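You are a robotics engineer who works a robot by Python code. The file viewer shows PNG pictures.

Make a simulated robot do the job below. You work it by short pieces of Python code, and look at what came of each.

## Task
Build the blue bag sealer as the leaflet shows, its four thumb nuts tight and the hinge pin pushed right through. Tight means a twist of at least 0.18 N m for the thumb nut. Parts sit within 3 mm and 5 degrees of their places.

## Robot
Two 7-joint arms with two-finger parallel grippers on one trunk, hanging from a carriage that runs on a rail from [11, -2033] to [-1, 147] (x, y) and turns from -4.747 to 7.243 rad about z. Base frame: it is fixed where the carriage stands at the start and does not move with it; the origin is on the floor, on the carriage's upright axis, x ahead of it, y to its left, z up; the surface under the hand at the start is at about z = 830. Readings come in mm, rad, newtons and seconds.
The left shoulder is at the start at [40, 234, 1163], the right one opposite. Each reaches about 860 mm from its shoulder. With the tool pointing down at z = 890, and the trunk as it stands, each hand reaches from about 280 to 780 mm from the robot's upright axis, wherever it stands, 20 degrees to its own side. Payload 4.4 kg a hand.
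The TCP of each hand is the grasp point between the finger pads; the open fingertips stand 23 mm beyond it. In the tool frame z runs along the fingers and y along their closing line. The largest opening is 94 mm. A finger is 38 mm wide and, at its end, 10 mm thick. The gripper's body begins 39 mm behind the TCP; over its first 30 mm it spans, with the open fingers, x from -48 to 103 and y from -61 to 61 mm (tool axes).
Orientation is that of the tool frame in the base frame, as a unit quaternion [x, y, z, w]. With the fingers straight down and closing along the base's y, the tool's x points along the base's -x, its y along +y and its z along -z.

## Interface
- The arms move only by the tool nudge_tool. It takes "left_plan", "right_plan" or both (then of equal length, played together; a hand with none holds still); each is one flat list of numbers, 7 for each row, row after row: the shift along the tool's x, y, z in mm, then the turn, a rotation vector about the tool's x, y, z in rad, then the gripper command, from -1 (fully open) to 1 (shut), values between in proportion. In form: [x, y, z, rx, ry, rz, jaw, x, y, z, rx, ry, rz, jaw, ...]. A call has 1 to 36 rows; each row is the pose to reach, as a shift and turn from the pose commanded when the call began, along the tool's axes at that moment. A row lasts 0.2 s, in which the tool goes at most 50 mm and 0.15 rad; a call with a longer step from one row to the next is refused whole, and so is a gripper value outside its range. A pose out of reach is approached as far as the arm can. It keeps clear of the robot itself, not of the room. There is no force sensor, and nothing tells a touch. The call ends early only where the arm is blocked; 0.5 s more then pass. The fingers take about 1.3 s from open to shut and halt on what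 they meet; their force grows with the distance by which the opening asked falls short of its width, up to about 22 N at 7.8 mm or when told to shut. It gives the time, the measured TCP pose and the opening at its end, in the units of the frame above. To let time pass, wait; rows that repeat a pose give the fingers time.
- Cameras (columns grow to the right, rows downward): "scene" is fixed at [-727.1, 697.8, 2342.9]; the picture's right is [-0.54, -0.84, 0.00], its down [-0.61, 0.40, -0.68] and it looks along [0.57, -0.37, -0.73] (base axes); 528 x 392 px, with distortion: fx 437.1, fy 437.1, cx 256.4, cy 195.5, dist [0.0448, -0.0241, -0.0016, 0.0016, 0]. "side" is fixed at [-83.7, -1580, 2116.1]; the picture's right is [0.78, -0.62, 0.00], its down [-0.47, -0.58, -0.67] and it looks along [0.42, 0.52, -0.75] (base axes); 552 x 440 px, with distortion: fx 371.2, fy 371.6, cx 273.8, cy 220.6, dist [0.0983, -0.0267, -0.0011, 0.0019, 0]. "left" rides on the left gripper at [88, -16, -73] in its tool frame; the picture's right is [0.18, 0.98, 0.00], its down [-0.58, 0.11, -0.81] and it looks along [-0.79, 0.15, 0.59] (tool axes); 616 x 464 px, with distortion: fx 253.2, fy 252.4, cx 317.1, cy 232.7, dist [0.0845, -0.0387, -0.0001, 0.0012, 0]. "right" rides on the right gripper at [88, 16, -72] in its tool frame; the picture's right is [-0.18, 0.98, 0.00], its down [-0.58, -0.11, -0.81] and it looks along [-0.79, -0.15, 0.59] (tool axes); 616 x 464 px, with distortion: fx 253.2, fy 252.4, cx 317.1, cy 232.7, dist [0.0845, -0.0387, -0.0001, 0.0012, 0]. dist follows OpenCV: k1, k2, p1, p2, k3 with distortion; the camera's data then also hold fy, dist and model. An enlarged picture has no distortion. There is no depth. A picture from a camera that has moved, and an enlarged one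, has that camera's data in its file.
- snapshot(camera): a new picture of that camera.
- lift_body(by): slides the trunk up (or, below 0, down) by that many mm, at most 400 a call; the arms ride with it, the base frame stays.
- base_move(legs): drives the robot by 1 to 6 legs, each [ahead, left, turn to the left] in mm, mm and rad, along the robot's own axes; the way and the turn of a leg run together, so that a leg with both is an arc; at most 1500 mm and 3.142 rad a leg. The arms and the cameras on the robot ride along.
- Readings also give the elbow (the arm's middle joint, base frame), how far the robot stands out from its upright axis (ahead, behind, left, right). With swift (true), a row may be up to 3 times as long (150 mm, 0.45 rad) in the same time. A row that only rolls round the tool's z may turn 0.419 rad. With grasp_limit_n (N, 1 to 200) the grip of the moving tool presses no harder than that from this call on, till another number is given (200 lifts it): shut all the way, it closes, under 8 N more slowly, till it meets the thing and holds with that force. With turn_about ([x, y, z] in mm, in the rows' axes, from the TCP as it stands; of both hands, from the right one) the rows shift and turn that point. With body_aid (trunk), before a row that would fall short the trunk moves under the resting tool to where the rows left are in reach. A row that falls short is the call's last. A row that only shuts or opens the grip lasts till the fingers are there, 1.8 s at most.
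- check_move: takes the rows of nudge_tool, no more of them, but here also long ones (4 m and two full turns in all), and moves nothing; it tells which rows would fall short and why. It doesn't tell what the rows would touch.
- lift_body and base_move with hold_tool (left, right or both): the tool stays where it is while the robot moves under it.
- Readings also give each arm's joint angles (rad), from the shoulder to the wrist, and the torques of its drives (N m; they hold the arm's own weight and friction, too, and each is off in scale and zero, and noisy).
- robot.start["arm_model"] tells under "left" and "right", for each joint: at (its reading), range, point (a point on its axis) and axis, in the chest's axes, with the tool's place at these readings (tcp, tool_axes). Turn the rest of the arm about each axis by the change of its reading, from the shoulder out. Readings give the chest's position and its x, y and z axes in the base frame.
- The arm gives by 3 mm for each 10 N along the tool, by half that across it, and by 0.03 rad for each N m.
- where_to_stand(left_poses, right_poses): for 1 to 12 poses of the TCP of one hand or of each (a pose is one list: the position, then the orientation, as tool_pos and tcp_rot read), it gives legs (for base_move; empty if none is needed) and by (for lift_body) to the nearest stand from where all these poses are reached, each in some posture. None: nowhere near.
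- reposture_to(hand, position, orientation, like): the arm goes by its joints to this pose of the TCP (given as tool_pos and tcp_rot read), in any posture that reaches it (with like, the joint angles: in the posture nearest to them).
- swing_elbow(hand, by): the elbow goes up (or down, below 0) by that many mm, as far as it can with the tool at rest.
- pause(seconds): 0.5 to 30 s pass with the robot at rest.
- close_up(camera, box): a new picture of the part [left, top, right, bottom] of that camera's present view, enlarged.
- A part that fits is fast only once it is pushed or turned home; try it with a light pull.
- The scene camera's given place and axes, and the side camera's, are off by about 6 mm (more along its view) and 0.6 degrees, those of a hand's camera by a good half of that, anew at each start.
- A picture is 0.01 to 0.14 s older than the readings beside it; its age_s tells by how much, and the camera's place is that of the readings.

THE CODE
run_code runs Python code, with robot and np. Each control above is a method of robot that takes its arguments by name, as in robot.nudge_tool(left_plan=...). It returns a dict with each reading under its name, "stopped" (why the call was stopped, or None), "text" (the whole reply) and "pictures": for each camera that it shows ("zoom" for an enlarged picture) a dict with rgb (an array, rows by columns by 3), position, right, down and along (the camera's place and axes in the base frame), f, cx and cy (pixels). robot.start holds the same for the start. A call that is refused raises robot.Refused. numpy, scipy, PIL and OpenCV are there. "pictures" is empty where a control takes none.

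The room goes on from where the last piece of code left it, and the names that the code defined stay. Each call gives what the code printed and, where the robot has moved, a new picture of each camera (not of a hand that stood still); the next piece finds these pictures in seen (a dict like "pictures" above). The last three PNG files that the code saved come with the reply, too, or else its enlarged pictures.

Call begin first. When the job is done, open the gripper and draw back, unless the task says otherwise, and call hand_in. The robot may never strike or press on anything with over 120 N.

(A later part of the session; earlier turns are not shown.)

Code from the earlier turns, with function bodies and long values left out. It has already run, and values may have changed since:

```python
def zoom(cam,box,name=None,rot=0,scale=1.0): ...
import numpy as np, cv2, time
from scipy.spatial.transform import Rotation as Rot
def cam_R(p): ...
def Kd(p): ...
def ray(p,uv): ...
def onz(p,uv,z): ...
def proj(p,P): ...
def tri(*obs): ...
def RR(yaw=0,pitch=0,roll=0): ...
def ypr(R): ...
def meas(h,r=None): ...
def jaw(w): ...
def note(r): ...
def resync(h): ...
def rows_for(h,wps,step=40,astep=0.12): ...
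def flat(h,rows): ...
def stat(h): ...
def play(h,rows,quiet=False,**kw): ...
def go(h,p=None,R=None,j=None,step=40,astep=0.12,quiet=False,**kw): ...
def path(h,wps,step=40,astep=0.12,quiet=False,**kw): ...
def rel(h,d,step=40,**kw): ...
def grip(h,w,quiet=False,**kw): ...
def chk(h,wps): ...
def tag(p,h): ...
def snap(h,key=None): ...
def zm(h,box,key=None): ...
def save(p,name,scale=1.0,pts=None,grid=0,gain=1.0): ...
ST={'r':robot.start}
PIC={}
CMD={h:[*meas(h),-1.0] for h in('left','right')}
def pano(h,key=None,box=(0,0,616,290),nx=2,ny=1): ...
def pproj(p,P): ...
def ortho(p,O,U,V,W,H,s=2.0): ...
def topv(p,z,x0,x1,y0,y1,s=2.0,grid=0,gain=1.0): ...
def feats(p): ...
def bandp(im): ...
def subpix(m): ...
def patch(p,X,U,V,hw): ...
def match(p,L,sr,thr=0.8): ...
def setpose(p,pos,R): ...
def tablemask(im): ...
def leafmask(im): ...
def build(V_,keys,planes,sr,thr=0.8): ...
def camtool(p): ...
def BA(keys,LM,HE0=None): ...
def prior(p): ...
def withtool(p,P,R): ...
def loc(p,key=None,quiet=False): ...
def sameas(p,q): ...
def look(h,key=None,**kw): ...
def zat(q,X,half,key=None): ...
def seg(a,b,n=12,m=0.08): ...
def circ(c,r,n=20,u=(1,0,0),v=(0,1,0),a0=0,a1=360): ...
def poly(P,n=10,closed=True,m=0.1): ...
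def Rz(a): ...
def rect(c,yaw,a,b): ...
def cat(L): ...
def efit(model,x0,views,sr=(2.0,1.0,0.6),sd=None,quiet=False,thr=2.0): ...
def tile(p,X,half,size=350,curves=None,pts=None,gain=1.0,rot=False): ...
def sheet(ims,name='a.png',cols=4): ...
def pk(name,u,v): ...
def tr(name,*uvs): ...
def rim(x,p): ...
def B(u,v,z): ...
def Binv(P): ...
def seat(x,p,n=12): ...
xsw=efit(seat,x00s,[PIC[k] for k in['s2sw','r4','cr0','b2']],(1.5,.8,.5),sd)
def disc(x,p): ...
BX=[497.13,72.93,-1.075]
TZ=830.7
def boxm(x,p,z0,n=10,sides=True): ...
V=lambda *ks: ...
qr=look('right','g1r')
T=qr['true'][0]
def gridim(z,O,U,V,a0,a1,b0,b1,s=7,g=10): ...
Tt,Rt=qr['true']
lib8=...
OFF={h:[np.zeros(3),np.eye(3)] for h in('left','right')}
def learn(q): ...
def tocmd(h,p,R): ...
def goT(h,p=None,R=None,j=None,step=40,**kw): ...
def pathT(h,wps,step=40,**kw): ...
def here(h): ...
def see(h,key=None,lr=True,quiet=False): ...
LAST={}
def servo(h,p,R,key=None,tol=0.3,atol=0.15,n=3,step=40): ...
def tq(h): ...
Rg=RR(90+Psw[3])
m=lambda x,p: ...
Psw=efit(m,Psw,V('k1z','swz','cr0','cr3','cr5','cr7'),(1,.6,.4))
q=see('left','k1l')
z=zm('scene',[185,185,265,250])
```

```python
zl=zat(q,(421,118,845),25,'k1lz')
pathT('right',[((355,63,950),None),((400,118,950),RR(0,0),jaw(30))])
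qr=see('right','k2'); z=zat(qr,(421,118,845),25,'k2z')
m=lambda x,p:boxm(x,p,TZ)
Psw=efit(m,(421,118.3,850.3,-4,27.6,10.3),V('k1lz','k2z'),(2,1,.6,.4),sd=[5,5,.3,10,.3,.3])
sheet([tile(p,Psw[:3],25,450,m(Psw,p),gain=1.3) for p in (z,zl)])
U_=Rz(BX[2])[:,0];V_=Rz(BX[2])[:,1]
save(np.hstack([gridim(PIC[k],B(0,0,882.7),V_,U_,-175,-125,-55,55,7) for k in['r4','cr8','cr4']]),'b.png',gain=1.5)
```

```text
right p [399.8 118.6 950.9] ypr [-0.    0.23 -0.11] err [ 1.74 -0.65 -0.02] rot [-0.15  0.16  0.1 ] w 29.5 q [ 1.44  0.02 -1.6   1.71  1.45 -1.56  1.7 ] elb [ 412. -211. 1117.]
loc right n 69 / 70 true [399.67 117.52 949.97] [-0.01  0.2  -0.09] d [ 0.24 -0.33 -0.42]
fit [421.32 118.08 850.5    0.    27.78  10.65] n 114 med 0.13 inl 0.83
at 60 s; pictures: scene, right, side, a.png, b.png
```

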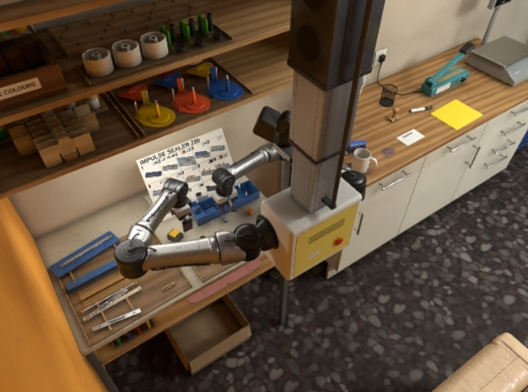

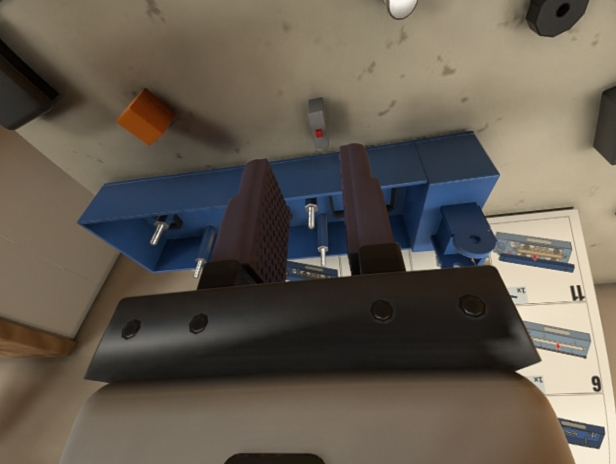

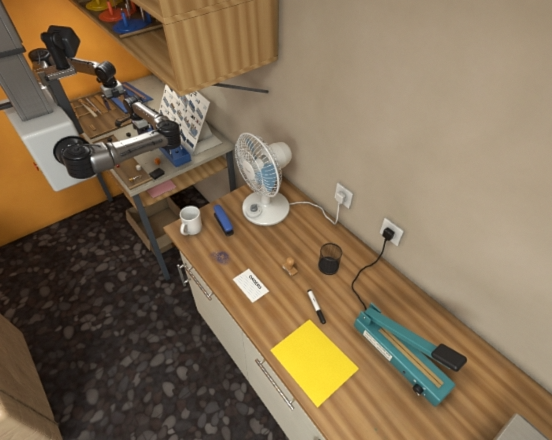

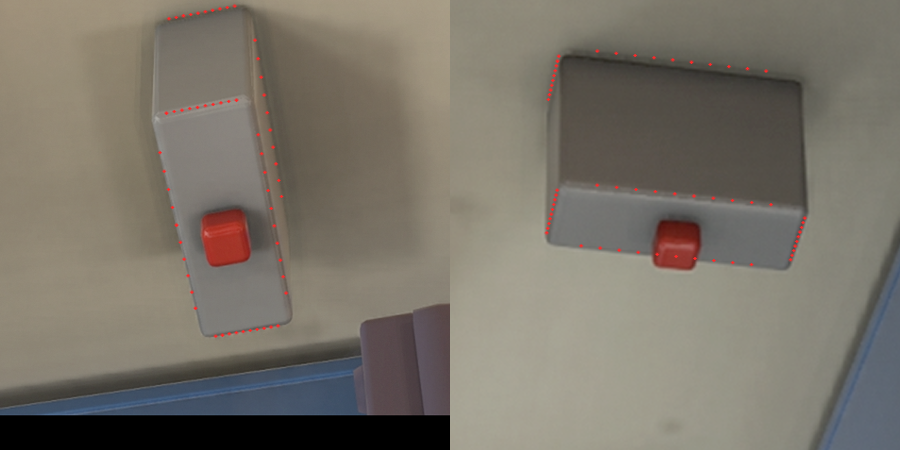

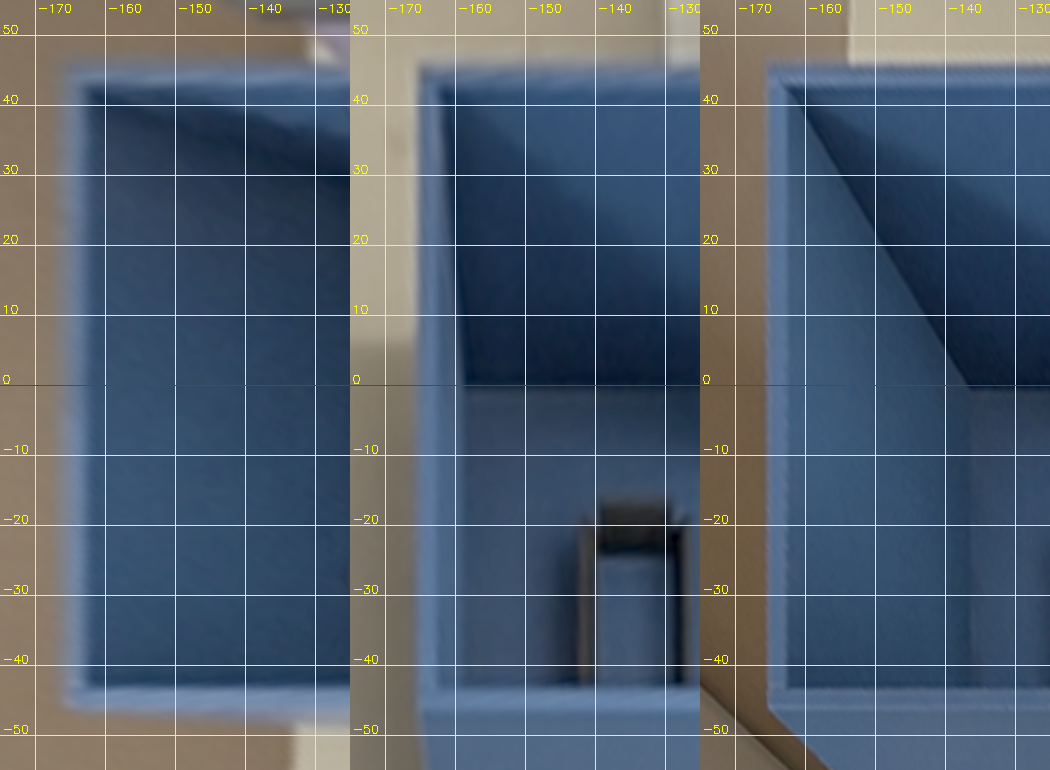

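```python
Rg=RR(Psw[3])
q=servo('right',np.array([Psw[0],Psw[1],895]),Rg,'k3',n=1)
z=zat(q,Psw[:3],25,'k3z')
x=efit(m,Psw,V('k3z'),(1,.6,.4),sd=[5,5,.05,10,.1,.1])
ims=[tile(z,Psw[:3],25,450,m(x,z),gain=1.3)]
if np.linalg.norm(x[:2]-Psw[:2])<1.5:
    goT('right',(Psw[0],Psw[1],861.5),Rg,step=12)
    q=see('right','k4'); z=zat(q,Psw[:3],25,'k4z'); ims.append(tile(z,Psw[:3],25,450,m(x,z),gain=1.3))
sheet(ims)
```

```text
servo right n 34 err [-0.87 -0.21 -0.74] [-0.02 -0.4   0.14]
fit [421.19 118.08 850.5    0.11  27.77  10.68] n 56 med 0.031 inl 0.95
right p [421.8 119.2 861.6] ypr [0.   0.11 0.34] err [ 1.21 -0.82 -1.59] rot [ 0.21 -0.15  0.23] w 29.5 q [ 1.33  0.   -1.7   1.58  1.33 -1.44  1.61] elb [ 401. -204. 1073.]
loc right n 23 / 25 true [421.48 118.46 861.92] [0.02 0.08 0.26] d [-0.45 -0.43  0.11]
at 62 s; pictures: scene, right, side, a.png
```

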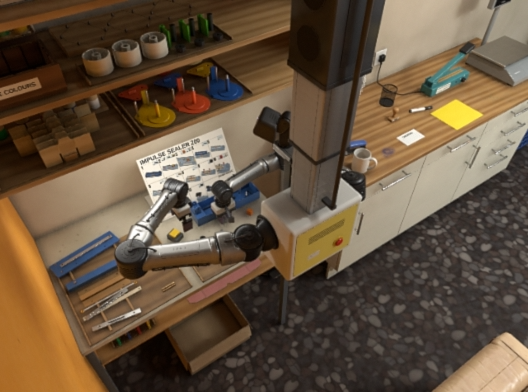

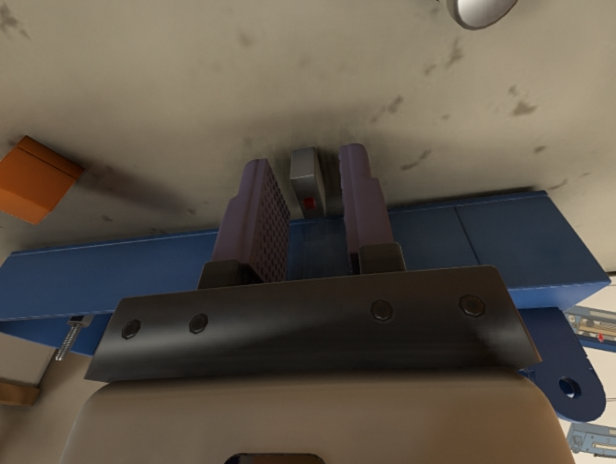

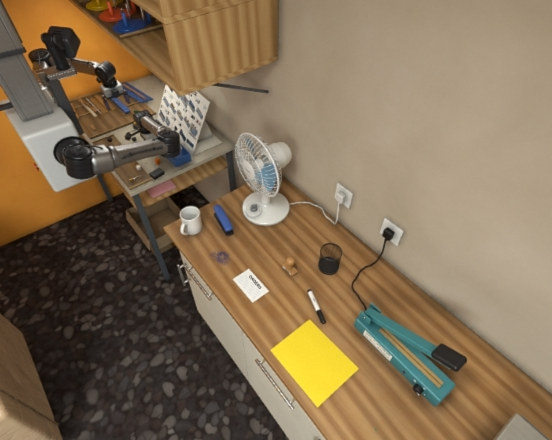

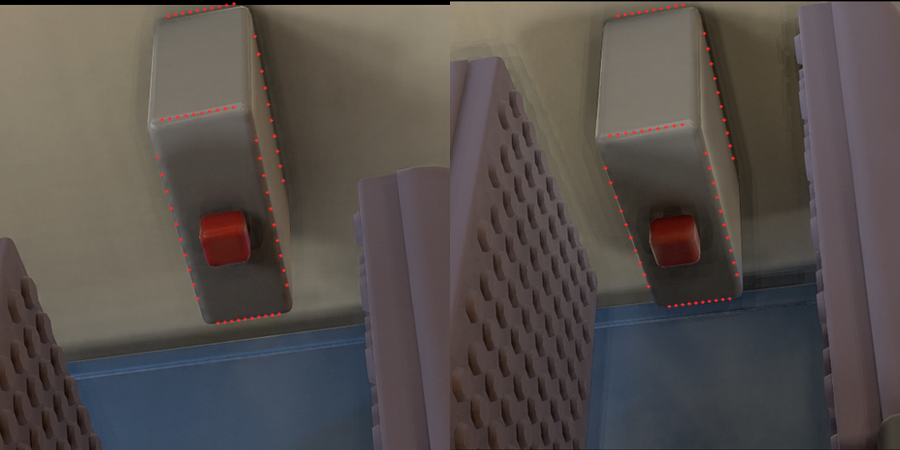

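```python
grip('right',None,grasp_limit_n=16)
qg=see('right','k5'); zg=zat(qg,Psw[:3],25,'k5z')
goT('right',(Psw[0],Psw[1],950),step=15)
zh=zat(qg,Psw[:3],25,'k6z')   # posed as at the grasp
x=efit(m,Psw,[zg],(1,.6,.4),sd=[5,5,.05,10,.1,.1]);x2=efit(m,x,[zh],(1,.6,.4),sd=[5,5,.05,10,.1,.1])
sheet([tile(zg,Psw[:3],25,450,m(x,zg),gain=1.5),tile(zh,Psw[:3],25,450,m(x,zh),gain=1.5)])
Pt,Rt=qg['true'];print(Rt.T@(x[:3]-Pt))
```

```text
right p [422.1 119.  861.6] ypr [-0.34  0.46 -0.23] err [ 1.51 -1.02 -1.59] rot [-0.37  0.19 -0.11] w 10.3 q [ 1.33  0.   -1.7   1.58  1.33 -1.44  1.61] elb [ 401. -203. 1072.]
loc right n 24 / 29 true [421.75 118.37 862.01] [-0.37  0.32 -0.1 ] d [-0.1  -0.4   0.35]
right p [421.6 119.  951.3] ypr [-0.34  0.46 -0.23] err [ 1.45 -0.72  0.12] rot [-0.37  0.19 -0.11] w 10.3 q [ 1.46  0.01 -1.59  1.65  1.46 -1.55  1.64] elb [ 412. -207. 1123.]
fit [421.22 117.73 850.5    0.1   27.77  10.65] n 36 med 0.037 inl 0.92
fit [421.2  117.69 850.5   -0.06  27.76  10.64] n 43 med 0.073 inl 0.81
[ 0.46 -0.63 11.52]
at 65 s; pictures: scene, right, side, a.png
```

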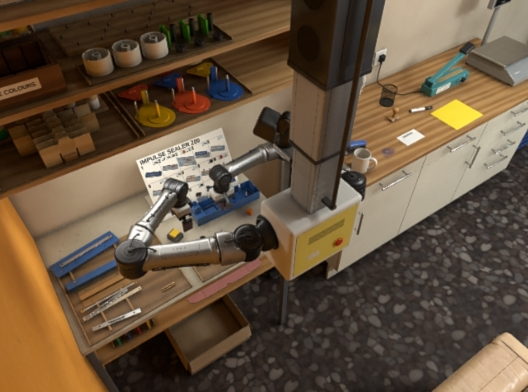

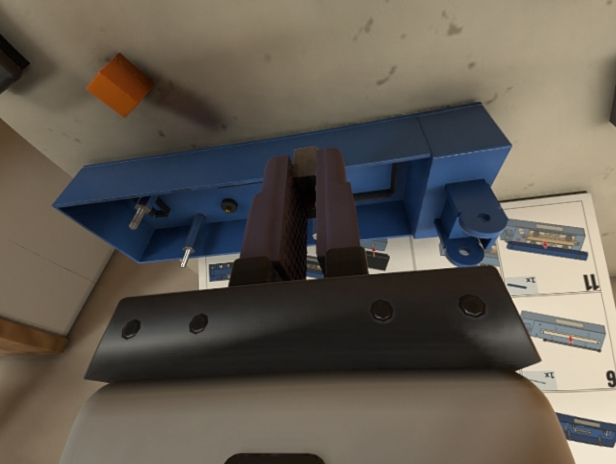

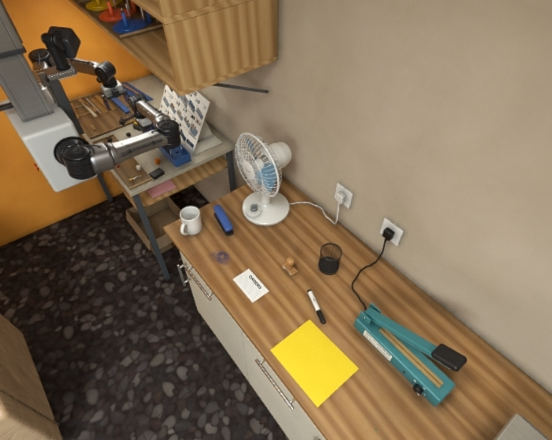

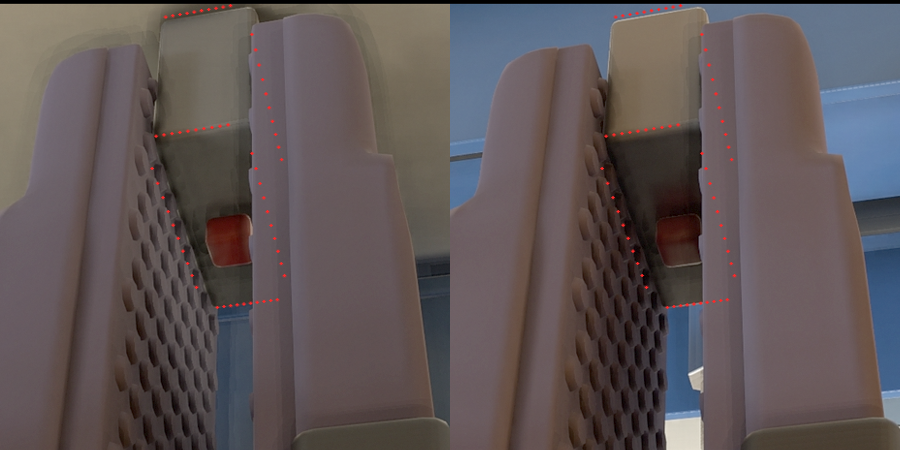

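```python
def hold(q,Pp,Rp=np.eye(3)):
    Pt,Rt=q['true'];return Rt.T@(np.array(Pp)-Pt),Rt.T@Rp
def toolfor(H,Pd,Rd):
    R=Rd@H[1].T;return np.array(Pd)-R@H[0],R
def partof(H,q):
    Pt,Rt=q['true'];return Pt+Rt@H[0],Rt@H[1]
Hs=hold(qg,(421.2,117.95,TZ),Rz(-0.1))
Pd=np.array([xsw[0],xsw[1],838.7]);Pt,Rt=toolfor(Hs,Pd,Rz(BX[2]));print(Pt,ypr(Rt))
goT('right',Pt+[0,0,85],Rt)
q=servo('right',Pt+[0,0,40],Rt,'k7',n=1,step=20)
pathT('left',[((470,200,1020),RR(-90,0)),((490,120,990),RR(-90,10))])
ql=see('left','k7l')
z=zat(q,Pd,30,'k7z');zl=zat(ql,Pd+[0,0,20],40,'k7lz')
x00s=xsw.copy();xsw=efit(seat,x00s,V('k7z','k7lz','s2sw','r4','b2'),(1,.6,.4),[3,3,.3,3,3,1,2])
Pp,Rp=partof(Hs,q)
sheet([tile(p,Pd+[0,0,15],35,600,seat(xsw,p)+poly(rect(Pp,BX[2],28,10)),gain=1.7) for p in(z,zl)])
```

```text
[495.39 -60.63 870.01] [-1.35  0.32 -0.1 ]
right p [496.4 -59.6 955.7] ypr [-1.26  0.23  0.23] err [ 2.18 -0.61 -0.49] rot [ 0.09 -0.04 -0.05] w 10.3 q [ 1.47  0.45 -1.57  1.78  1.48 -1.54  1.35] elb [ 388. -371. 1129.]
 servo right n 30 err [ 0.51 -0.27  0.38] [ 0.21 -0.06  0.04]
left p [490.8 120.6 988.5] ypr [-90.01   9.81  -0.08] err [ 0.56 -0.35 -0.59] rot [-0.01 -0.27  0.4 ] w 94.0 q [ 1.7   0.53 -1.78  1.85  1.59 -1.57 -0.26] elb [ 378.  396. 1204.]
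loc left n 55 / 56 true [490.51 120.25 989.61] [-90.07   9.79  -0.05] d [-0.37 -0.26  0.59]
fit [494.78 -60.99 838.86  29.42  12.39   3.28   6.56] n 302 med 0.14 inl 0.76
at 70 s; pictures: scene, right, left, side, a.png
```

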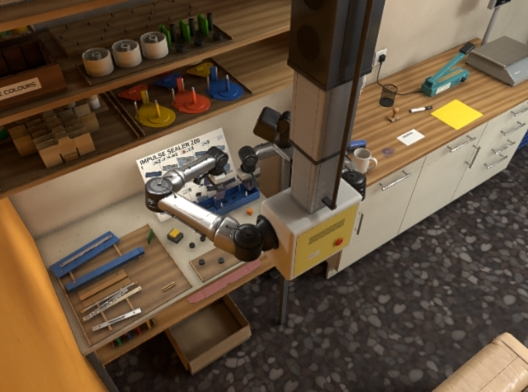

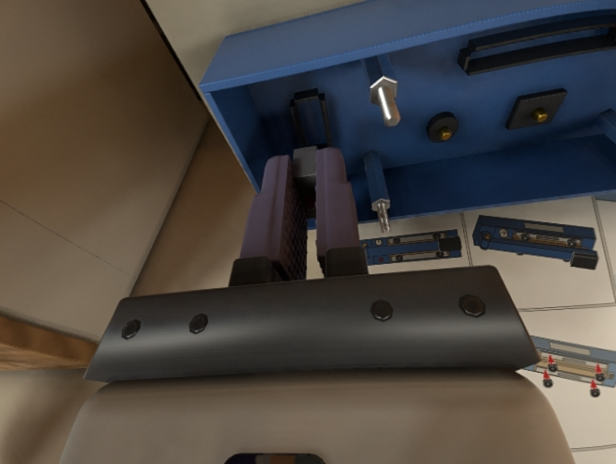

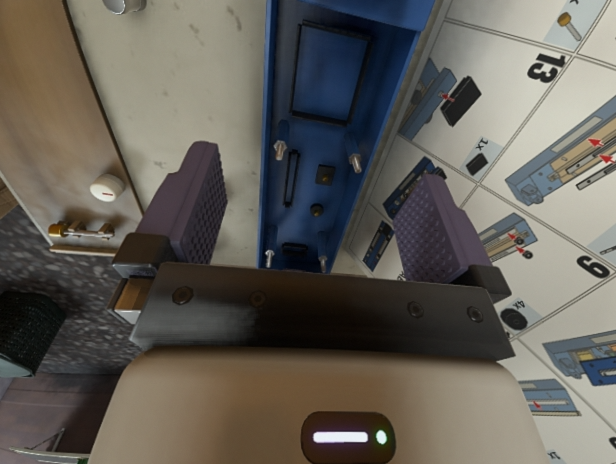

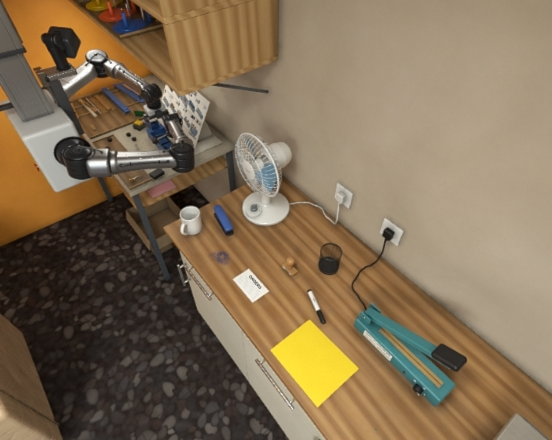

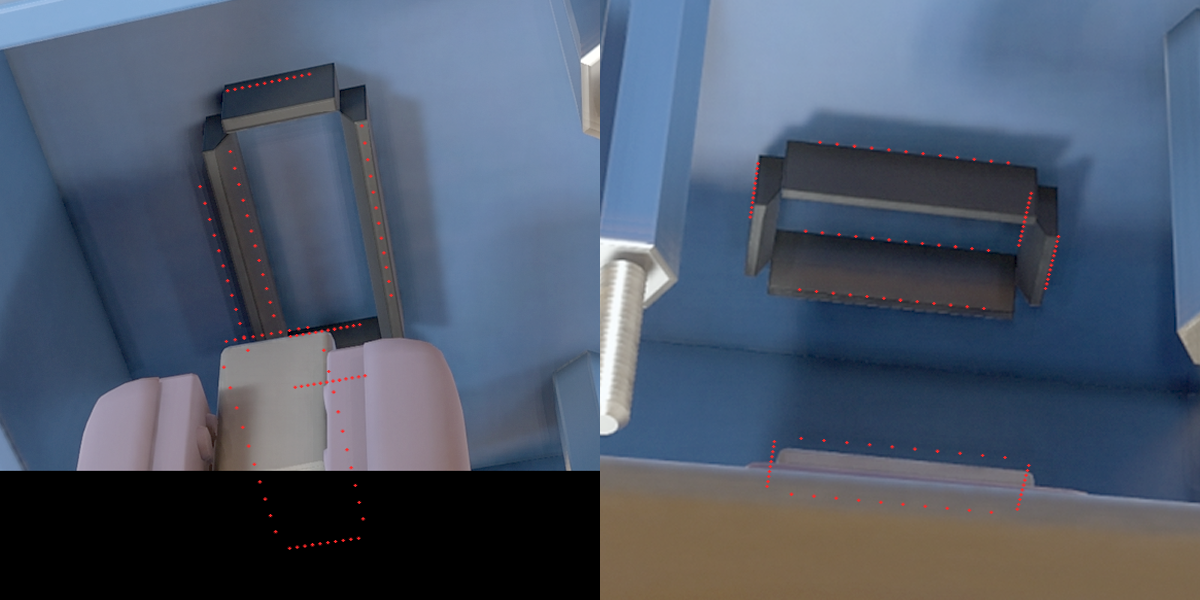

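```python
q=see('right','k7');z=sameas(z,q);PIC['k7z']=z
x00s=xsw.copy();xsw=efit(seat,x00s,V('k7z','k7lz','s2sw'),(1,.6,.4),[3,3,.3,3,3,1,2])
Pp,Rp=partof(Hs,q)
sheet([tile(p,Pd+[0,0,15],35,600,seat(xsw,p)+poly(rect(Pp,BX[2],28,10)),gain=1.7) for p in(z,zl)])
for a,b in[((365,85),(787,141)),((368,121),(784,190)),((334,63),(759,155))]:
    X=tr('a.png',a,b);print(X,Binv(X[0]))
```

```text
loc right n 30 / 31 true [496.36 -61.61 911.12] [-1.3   0.25  0.14] d [ 0.15  0.17 -0.75]
fit [494.76 -60.89 839.09  29.4   12.33   3.26   6.43] n 174 med 0.03 inl 0.97
(array([479.53, -50.23, 839.86]), [0.53, 0.53]) [ -15.29 -123.47  839.86]
(array([479.65, -50.13, 847.76]), [0.53, 0.53]) [ -15.17 -123.36  847.76]
(array([476.51, -53.13, 839.8 ]), [0.51, 0.51]) [ -18.26 -126.43  839.8 ]
at 70 s; pictures: a.png
```

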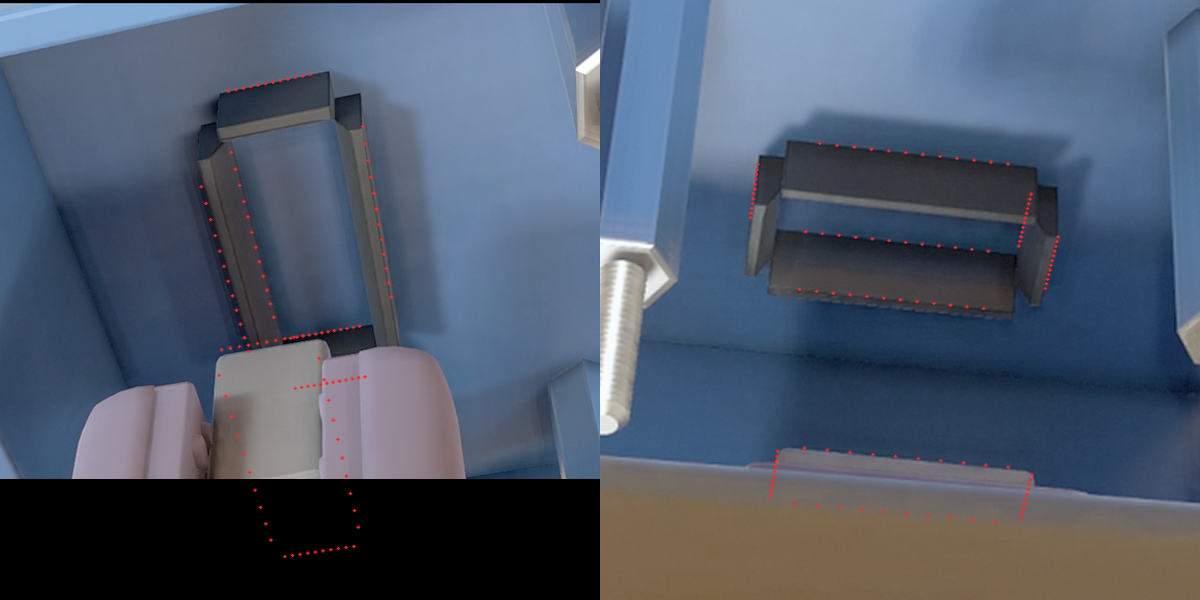

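```python
Pd=np.array([xsw[0],xsw[1],838.7]);Pt,Rt=toolfor(Hs,Pd,Rz(BX[2]))
q=servo('right',Pt+[0,0,12],Rt,'k8',n=2,step=8,tol=0.4,atol=0.4)
z=zat(q,Pd+[0,0,12],30);Pp,Rp=partof(Hs,q)
ims=[tile(z,Pd+[0,0,10],28,450,seat(xsw,z)+poly(rect(Pp,BX[2],28,10)),gain=1.7)]
print(tq('right'))
goT('right',Pt+[0,0,0.3],Rt,step=3);q=see('right','k9',lr=False);print(tq('right'),partof(Hs,q)[0],Pd)
z=zat(q,Pd+[0,0,12],30);ql=see('left');zl=zat(ql,Pd+[0,0,10],30)
ims+=[tile(p,Pd+[0,0,10],28,450,seat(xsw,p),gain=1.7) for p in(z,zl)];sheet(ims)
```

```text
servo right n 6 err [-0.02  0.78 -0.16] [-0.14  0.21  0.08]
 servo right n 7 err [ 0.02  0.59 -0.51] [ 0.21 -0.12  0.04]
[20.74 -0.69  8.61  1.39  0.01 -0.11 -0.11]
right p [494.2 -60.1 869.9] ypr [-1.26  0.46 -0.23] err [ 1.02 -0.88 -1.14] rot [-0.06  0.2   0.12] w 10.3 q [ 1.35  0.43 -1.66  1.72  1.35 -1.43  1.33] elb [ 384. -364. 1089.]
loc right n 0 / 0 true [494.22 -60.22 870.53] [-1.29  0.43 -0.26] d [0. 0. 0.]
[20.3  -1.24  8.52  1.7   0.03  0.08 -0.2 ] [493.6  -60.72 839.22] [494.76 -60.89 838.7 ]
loc left n 56 / 57 true [491.1  121.13 989.7 ] [-90.05   9.68   0.04] d [-0.35  0.45  0.37]
at 73 s; pictures: scene, right, side, a.png
```

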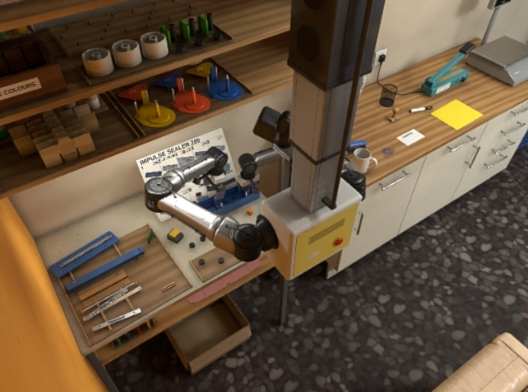

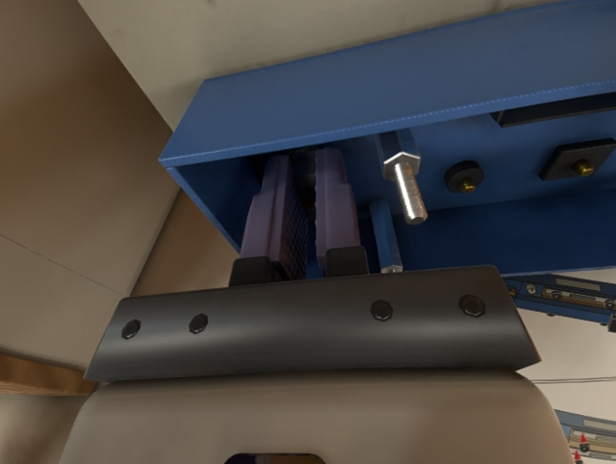

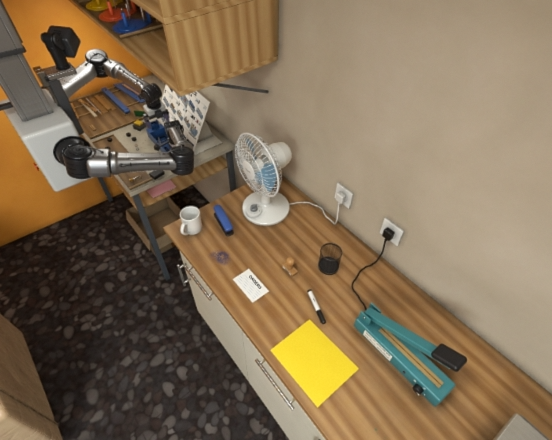

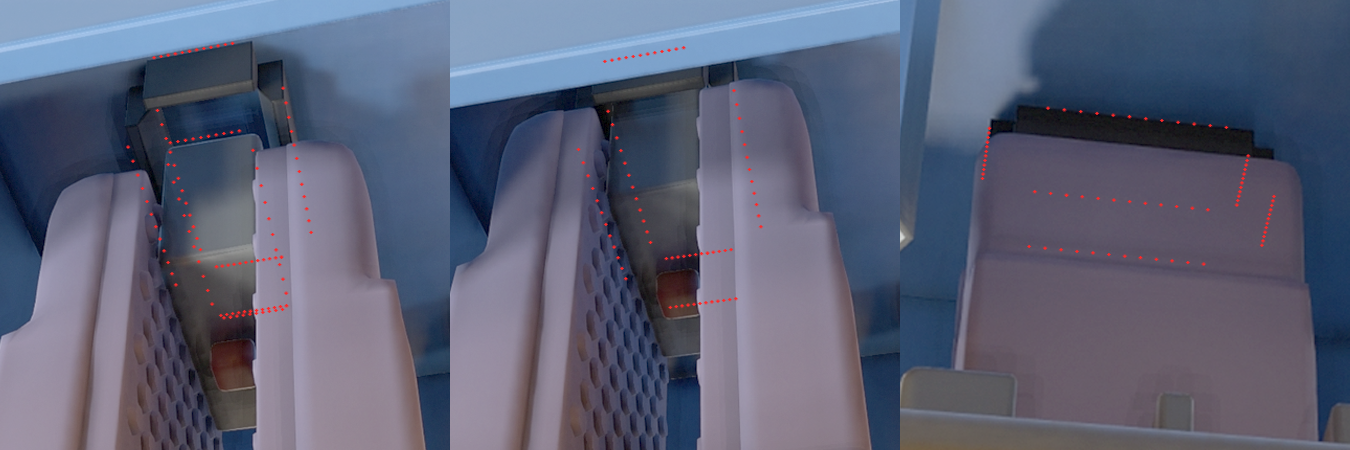

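```python
rel('right',(0,0,-2),step=1);print(tq('right'))
rel('right',(0,0,1.5),step=2,quiet=True)
grip('right',18)
rel('right',(0,0,60),step=12)
q=see('right','k10');z=zat(q,Pd+[0,0,12],30);ql=see('left');zl=zat(ql,Pd+[0,0,10],30)
m=lambda x,p:poly(rect(x[:3],x[3],x[4],x[5]),10,m=.15)
x=efit(m,(Pd[0],Pd[1],858.5,BX[2],27.7,10.4),[z,zl],(1.5,1,.5))
sheet([tile(p,Pd+[0,0,10],28,450,m(x,p),gain=1.7) for p in(z,zl)])
```

```text
right p [494.9 -61.  869.9] ypr [-1.26  0.46 -0.23] err [ 1.72 -1.78  0.86] rot [-0.06  0.2   0.12] w 10.3 q [ 1.35  0.43 -1.66  1.71  1.35 -1.43  1.33] elb [ 384. -361. 1088.]
[20.1  -0.61  7.62  0.76 -0.18  0.09 -0.12]
right p [494.9 -61.  869.9] ypr [-1.26  0.46 -0.23] err [ 1.72 -1.78 -0.64] rot [-0.06  0.2   0.12] w 18.2 q [ 1.35  0.43 -1.66  1.71  1.35 -1.43  1.33] elb [ 384. -361. 1088.]
right p [494.7 -59.9 930.1] ypr [-1.26  0.46 -0.23] err [ 1.52 -0.68 -0.44] rot [-0.06  0.2   0.12] w 18.2 q [ 1.43  0.45 -1.6   1.77  1.44 -1.52  1.35] elb [ 387. -368. 1117.]
loc right n 30 / 33 true [495.38 -61.09 930.23] [-1.3   0.44 -0.28] d [ 0.54 -0.74  0.5 ]
loc left n 56 / 58 true [491.1  120.94 989.6 ] [-90.05   9.66   0.04] d [-0.34  0.36  0.35]
fit [495.01 -60.66 859.05  -0.97  27.55  10.59] n 79 med 0.05 inl 0.97
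at 76 s; pictures: scene, right, side, a.png
```

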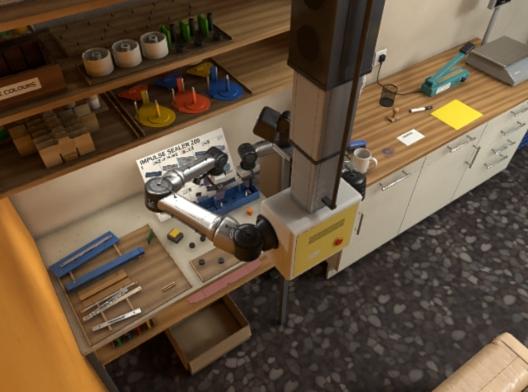

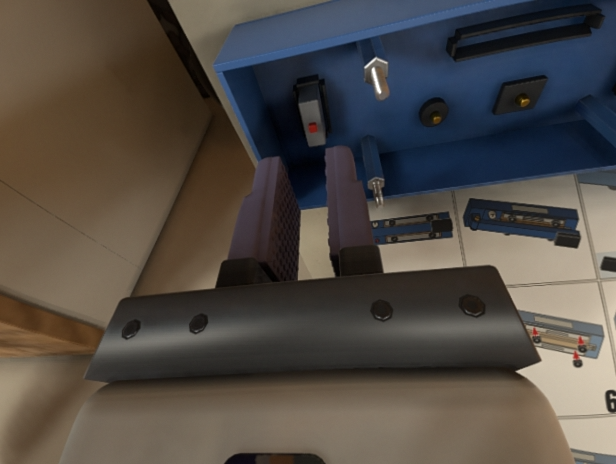

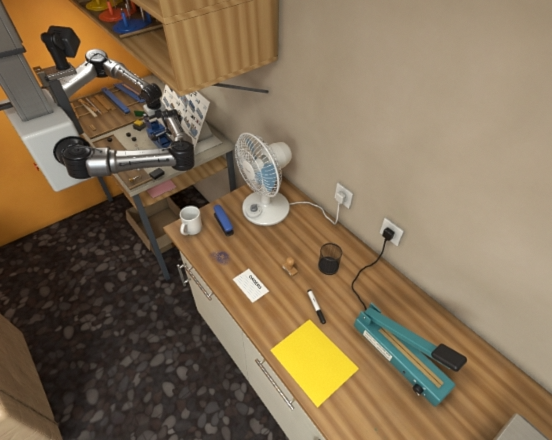

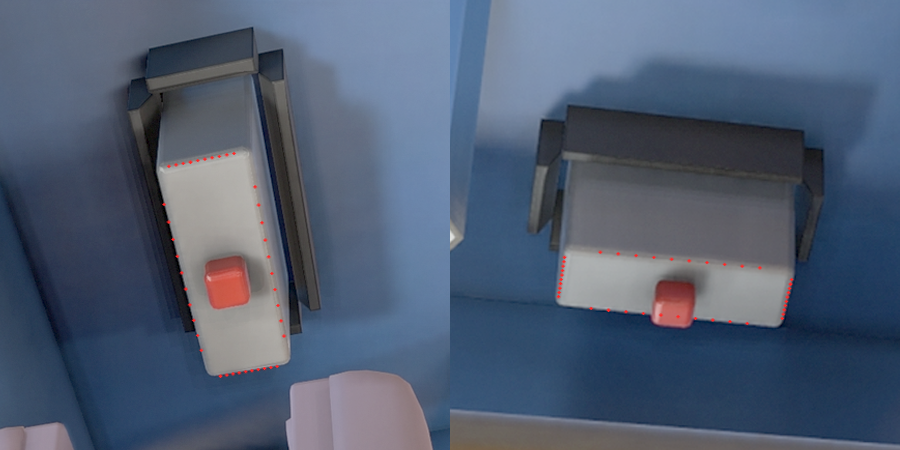

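```python
FZ=839.0
pathT('right',[((495,-61,980),None),((380,-80,1020),RR(0,0))])
pathT('left',[((440,300,1000),RR(-60,0)),((470,420,970),RR(0,15))])
q=see('left','p1');X=np.array([500,470,850.]);z1=zat(q,X,55,'p1z')
goT('left',(510,470,970),RR(-70,10))
q=see('left','p2');z2=zat(q,X,55,'p2z')
sheet([tile(p,X,50,600,pts=X,gain=1.5) for p in(z1,z2)])
```

```text
right p [ 380.3  -79.3 1019.4] ypr [-0.11 -0.34 -0.11] err [ 2.51 -1.17 -0.91] rot [-0.21 -0.15 -0.04] w 18.2 q [ 1.55  0.56 -1.52  2.21  1.58 -1.62  1.66] elb [ 377. -406. 1167.]
left p [469.2 420.9 970.1] ypr [-0.13 14.82 -0.13] err [0.07 0.89 0.61] rot [-0.29 -0.56  0.24] w 94.0 q [ 1.68  1.15 -1.84  1.71  1.73 -1.62  0.55] elb [ 223.  562. 1180.]
loc left n 20 / 22 true [469.49 421.56 970.1 ] [-0.1  14.9  -0.05] d [0.28 0.72 0.34]
left p [510.6 468.6 969.3] ypr [-70.11  10.51   0.2 ] err [ 0.95  0.15 -0.09] rot [ 0.33 -0.49  0.11] w 94.0 q [ 1.67  1.15 -1.83  1.64  1.48 -1.53 -0.72] elb [ 225.  564. 1184.]
loc left n 18 / 18 true [510.4  469.02 969.78] [-70.15  10.49   0.08] d [-0.32  0.71  0.57]
at 84 s; pictures: scene, right, left, side, a.png
```

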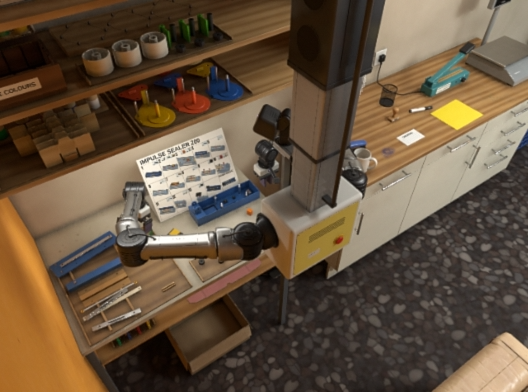

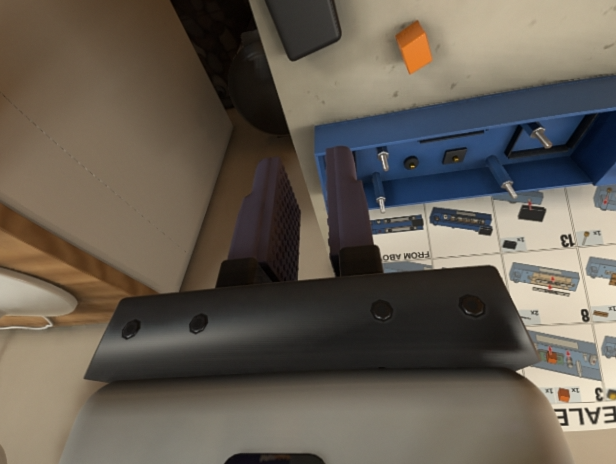

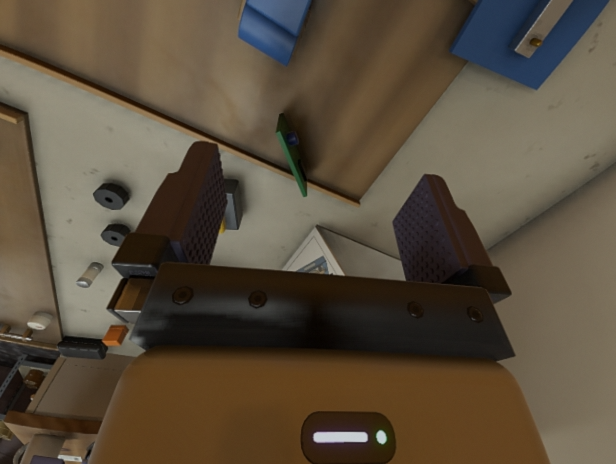

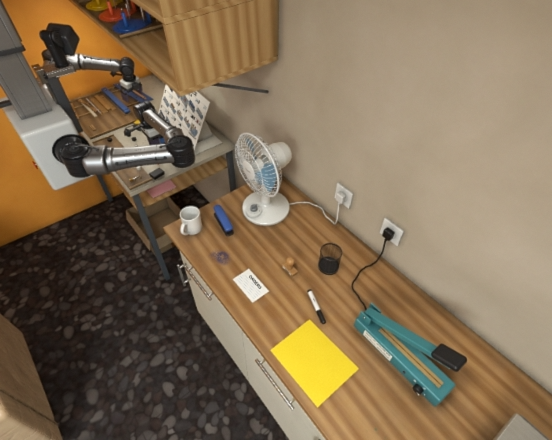

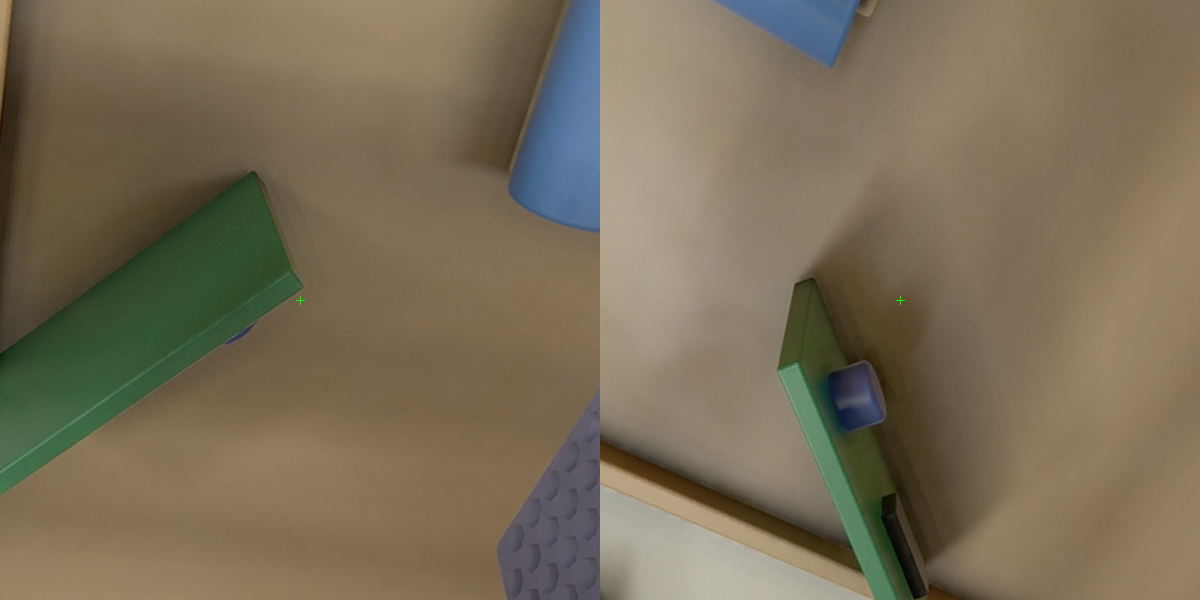

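```python
print(tr('a.png',(302,287),(799,364)),tr('a.png',(290,271),(778,370)),tr('a.png',(254,171),(796,283)))
X=np.array([505,445,850.]);z2=zat(q,X,45,'p2z')
goT('left',(520,450,950),RR(-110,0))
q=see('left','p3');z3=zat(q,X,45,'p3z')
sheet([tile(p,X,45,450,pts=X,gain=1.5) for p in(PIC['p1'],z2,z3)])
```

```text
(array([486.84, 462.1 , 874.79]), [0.36, 0.36]) (array([484.52, 459.7 , 874.85]), [0.26, 0.26]) (array([484.53, 459.92, 837.22]), [0.26, 0.26])
left p [518.8 449.7 950.1] ypr [-109.95   -0.35   -0.1 ] err [-0.44  0.26  0.49] rot [-0.01 -0.17  0.13] w 94.0 q [ 1.58  1.15 -1.78  1.61  1.58 -1.38 -1.46] elb [ 221.  563. 1178.]
loc left n 19 / 19 true [518.52 449.93 950.33] [-110.03   -0.43   -0.08] d [0.  0.1 0.2]
at 85 s; pictures: scene, left, side, a.png
```

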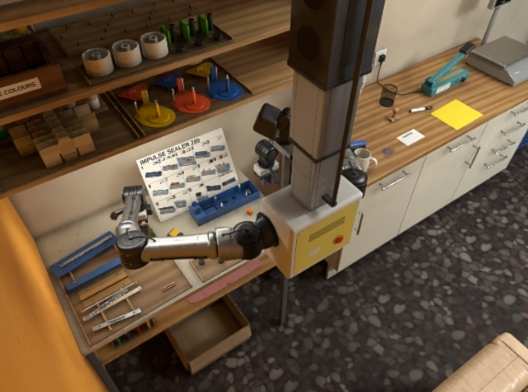

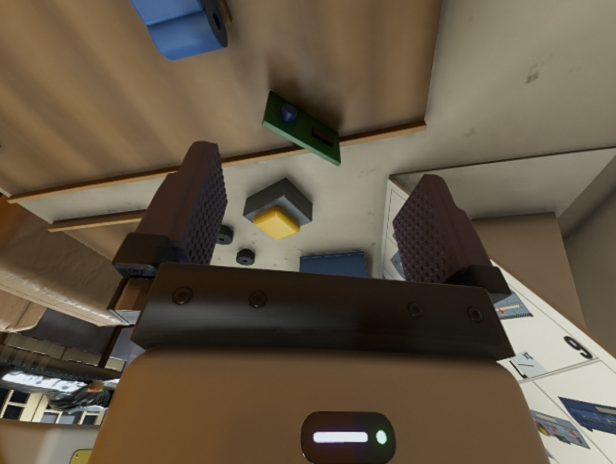

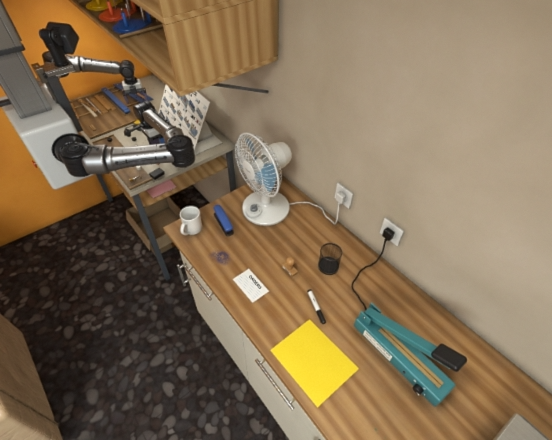

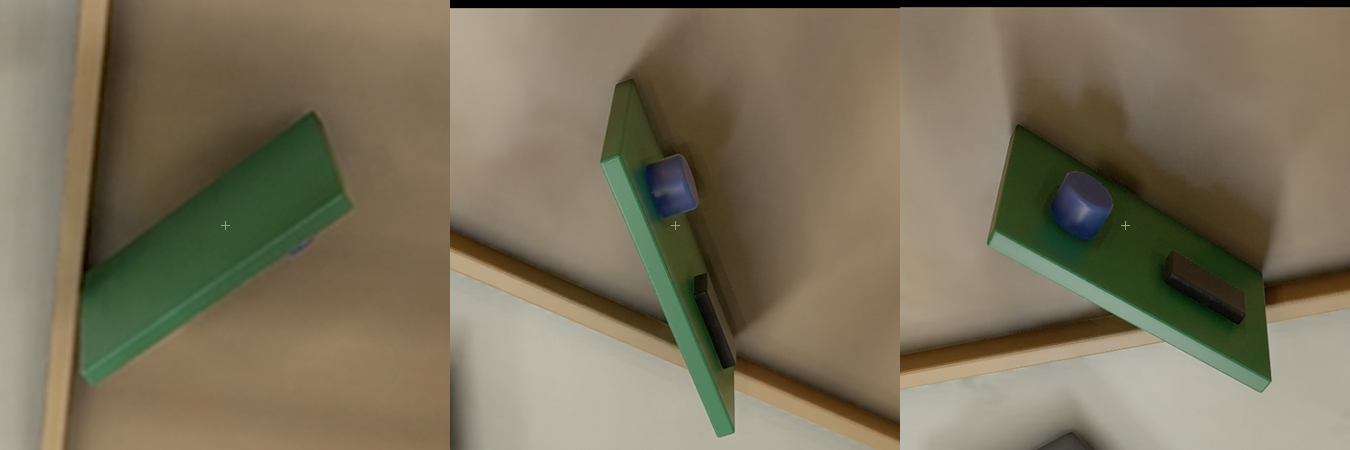

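```python
a=tr('a.png',(353,205),(619,158),(992,232))[0];b=tr('a.png',(94,386),(735,432),(1271,381))[0];print(a,b,np.linalg.norm(a-b))
c=(a+b)/2;d=(a-b)/np.linalg.norm(a-b);yaw=np.degrees(np.arctan2(-d[0],d[1]));nrm=Rz(yaw)[:,0];print(yaw,nrm)
m=lambda x,p:boxm(x,p,836.7)
c=c-nrm*1.8
Ppc=efit(m,(c[0],c[1],874.7,yaw,3.6,60),V('p1','p2z','p3z'),(1.2,.8,.5))
sheet([tile(p,Ppc[:3]-[0,0,15],45,450,m(Ppc,p),gain=1.5) for p in(PIC['p1'],z2,z3)])
R_=Rz(Ppc[3]);save(gridim(z3,Ppc[:3]+R_[:,0]*2,R_[:,1],(0,0,1),-40,40,-45,5,9),'b.png',gain=1.6)
```

```text
[486.47 461.83 875.  ] [530.56 421.85 874.9 ] 59.522718259491846
47.80165502822426 [0.67 0.74 0.  ]
fit [507.36 440.48 874.77  47.34   3.49  60.08] n 170 med 0.136 inl 0.79
at 85 s; pictures: a.png, b.png
```

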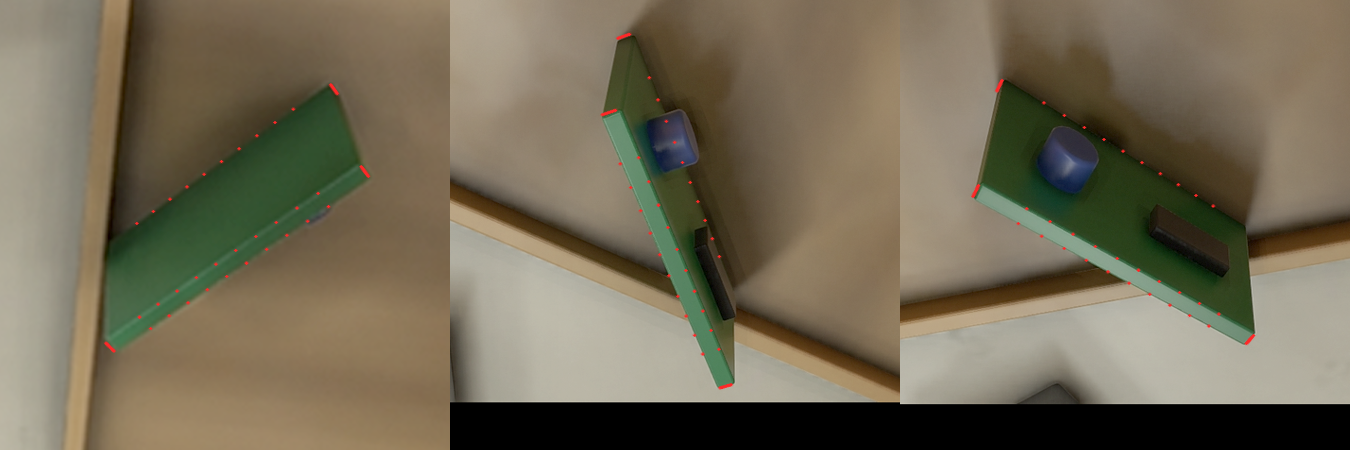

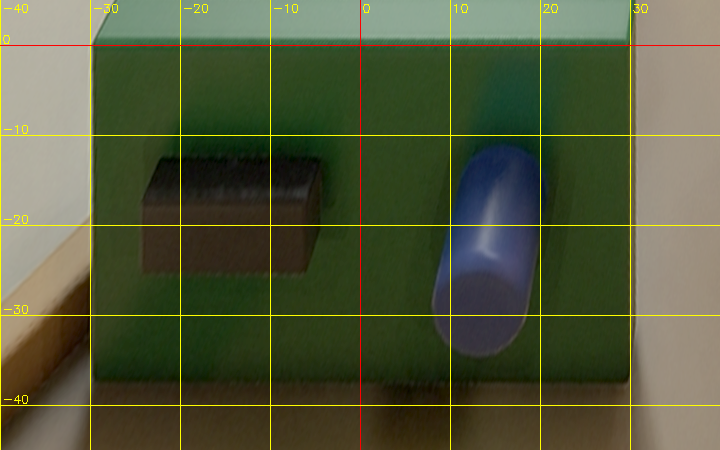

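```python
Rg=RR(Ppc[3]-90);Pg=np.array([Ppc[0],Ppc[1],887.9])
goT('left',Pg+[0,0,55],Rg,jaw(22))
q=servo('left',Pg+[0,0,22],Rg,'p4',n=1,step=15)
z=zat(q,Ppc[:3]-[0,0,12],40,'p4z')
m=lambda x,p:boxm(x,p,836.7)
x=efit(m,Ppc,[z],(1,.6,.4),sd=[5,5,.05,10,.1,.1]);ims=[tile(z,Ppc[:3]-[0,0,12],40,450,m(x,z),gain=1.5)]
assert np.linalg.norm(x[:2]-Ppc[:2])<1.2
q=servo('left',Pg,Rg,'p5',n=2,step=10,tol=.5,atol=.4)
z=zat(q,Ppc[:3]-[0,0,12],40,'p5z');ims+=[tile(z,Ppc[:3]-[0,0,12],40,450,m(x,z),gain=1.5)];sheet(ims)
```

```text
left p [508.8 438.1 942.4] ypr [-42.45  -0.17   0.19] err [ 0.71 -1.88  0.21] rot [-0.07 -0.43  0.25] w 22.3 q [ 1.52  1.17 -1.73  1.67  1.52 -1.37 -0.23] elb [ 213.  567. 1171.]
 servo left n 18 err [ 1.   -0.87 -0.3 ] [ 0.14 -0.17  0.02]
fit [507.37 440.46 874.77  47.83   3.49  60.07] n 49 med 0.164 inl 0.9
 servo left n 12 err [-0.31  0.54  0.4 ] [ 0.16 -0.21  0.  ]
 servo left n 13 err [0.32 0.16 0.37] [-0.23  0.06  0.02]
at 90 s; pictures: scene, left, side, a.png
```

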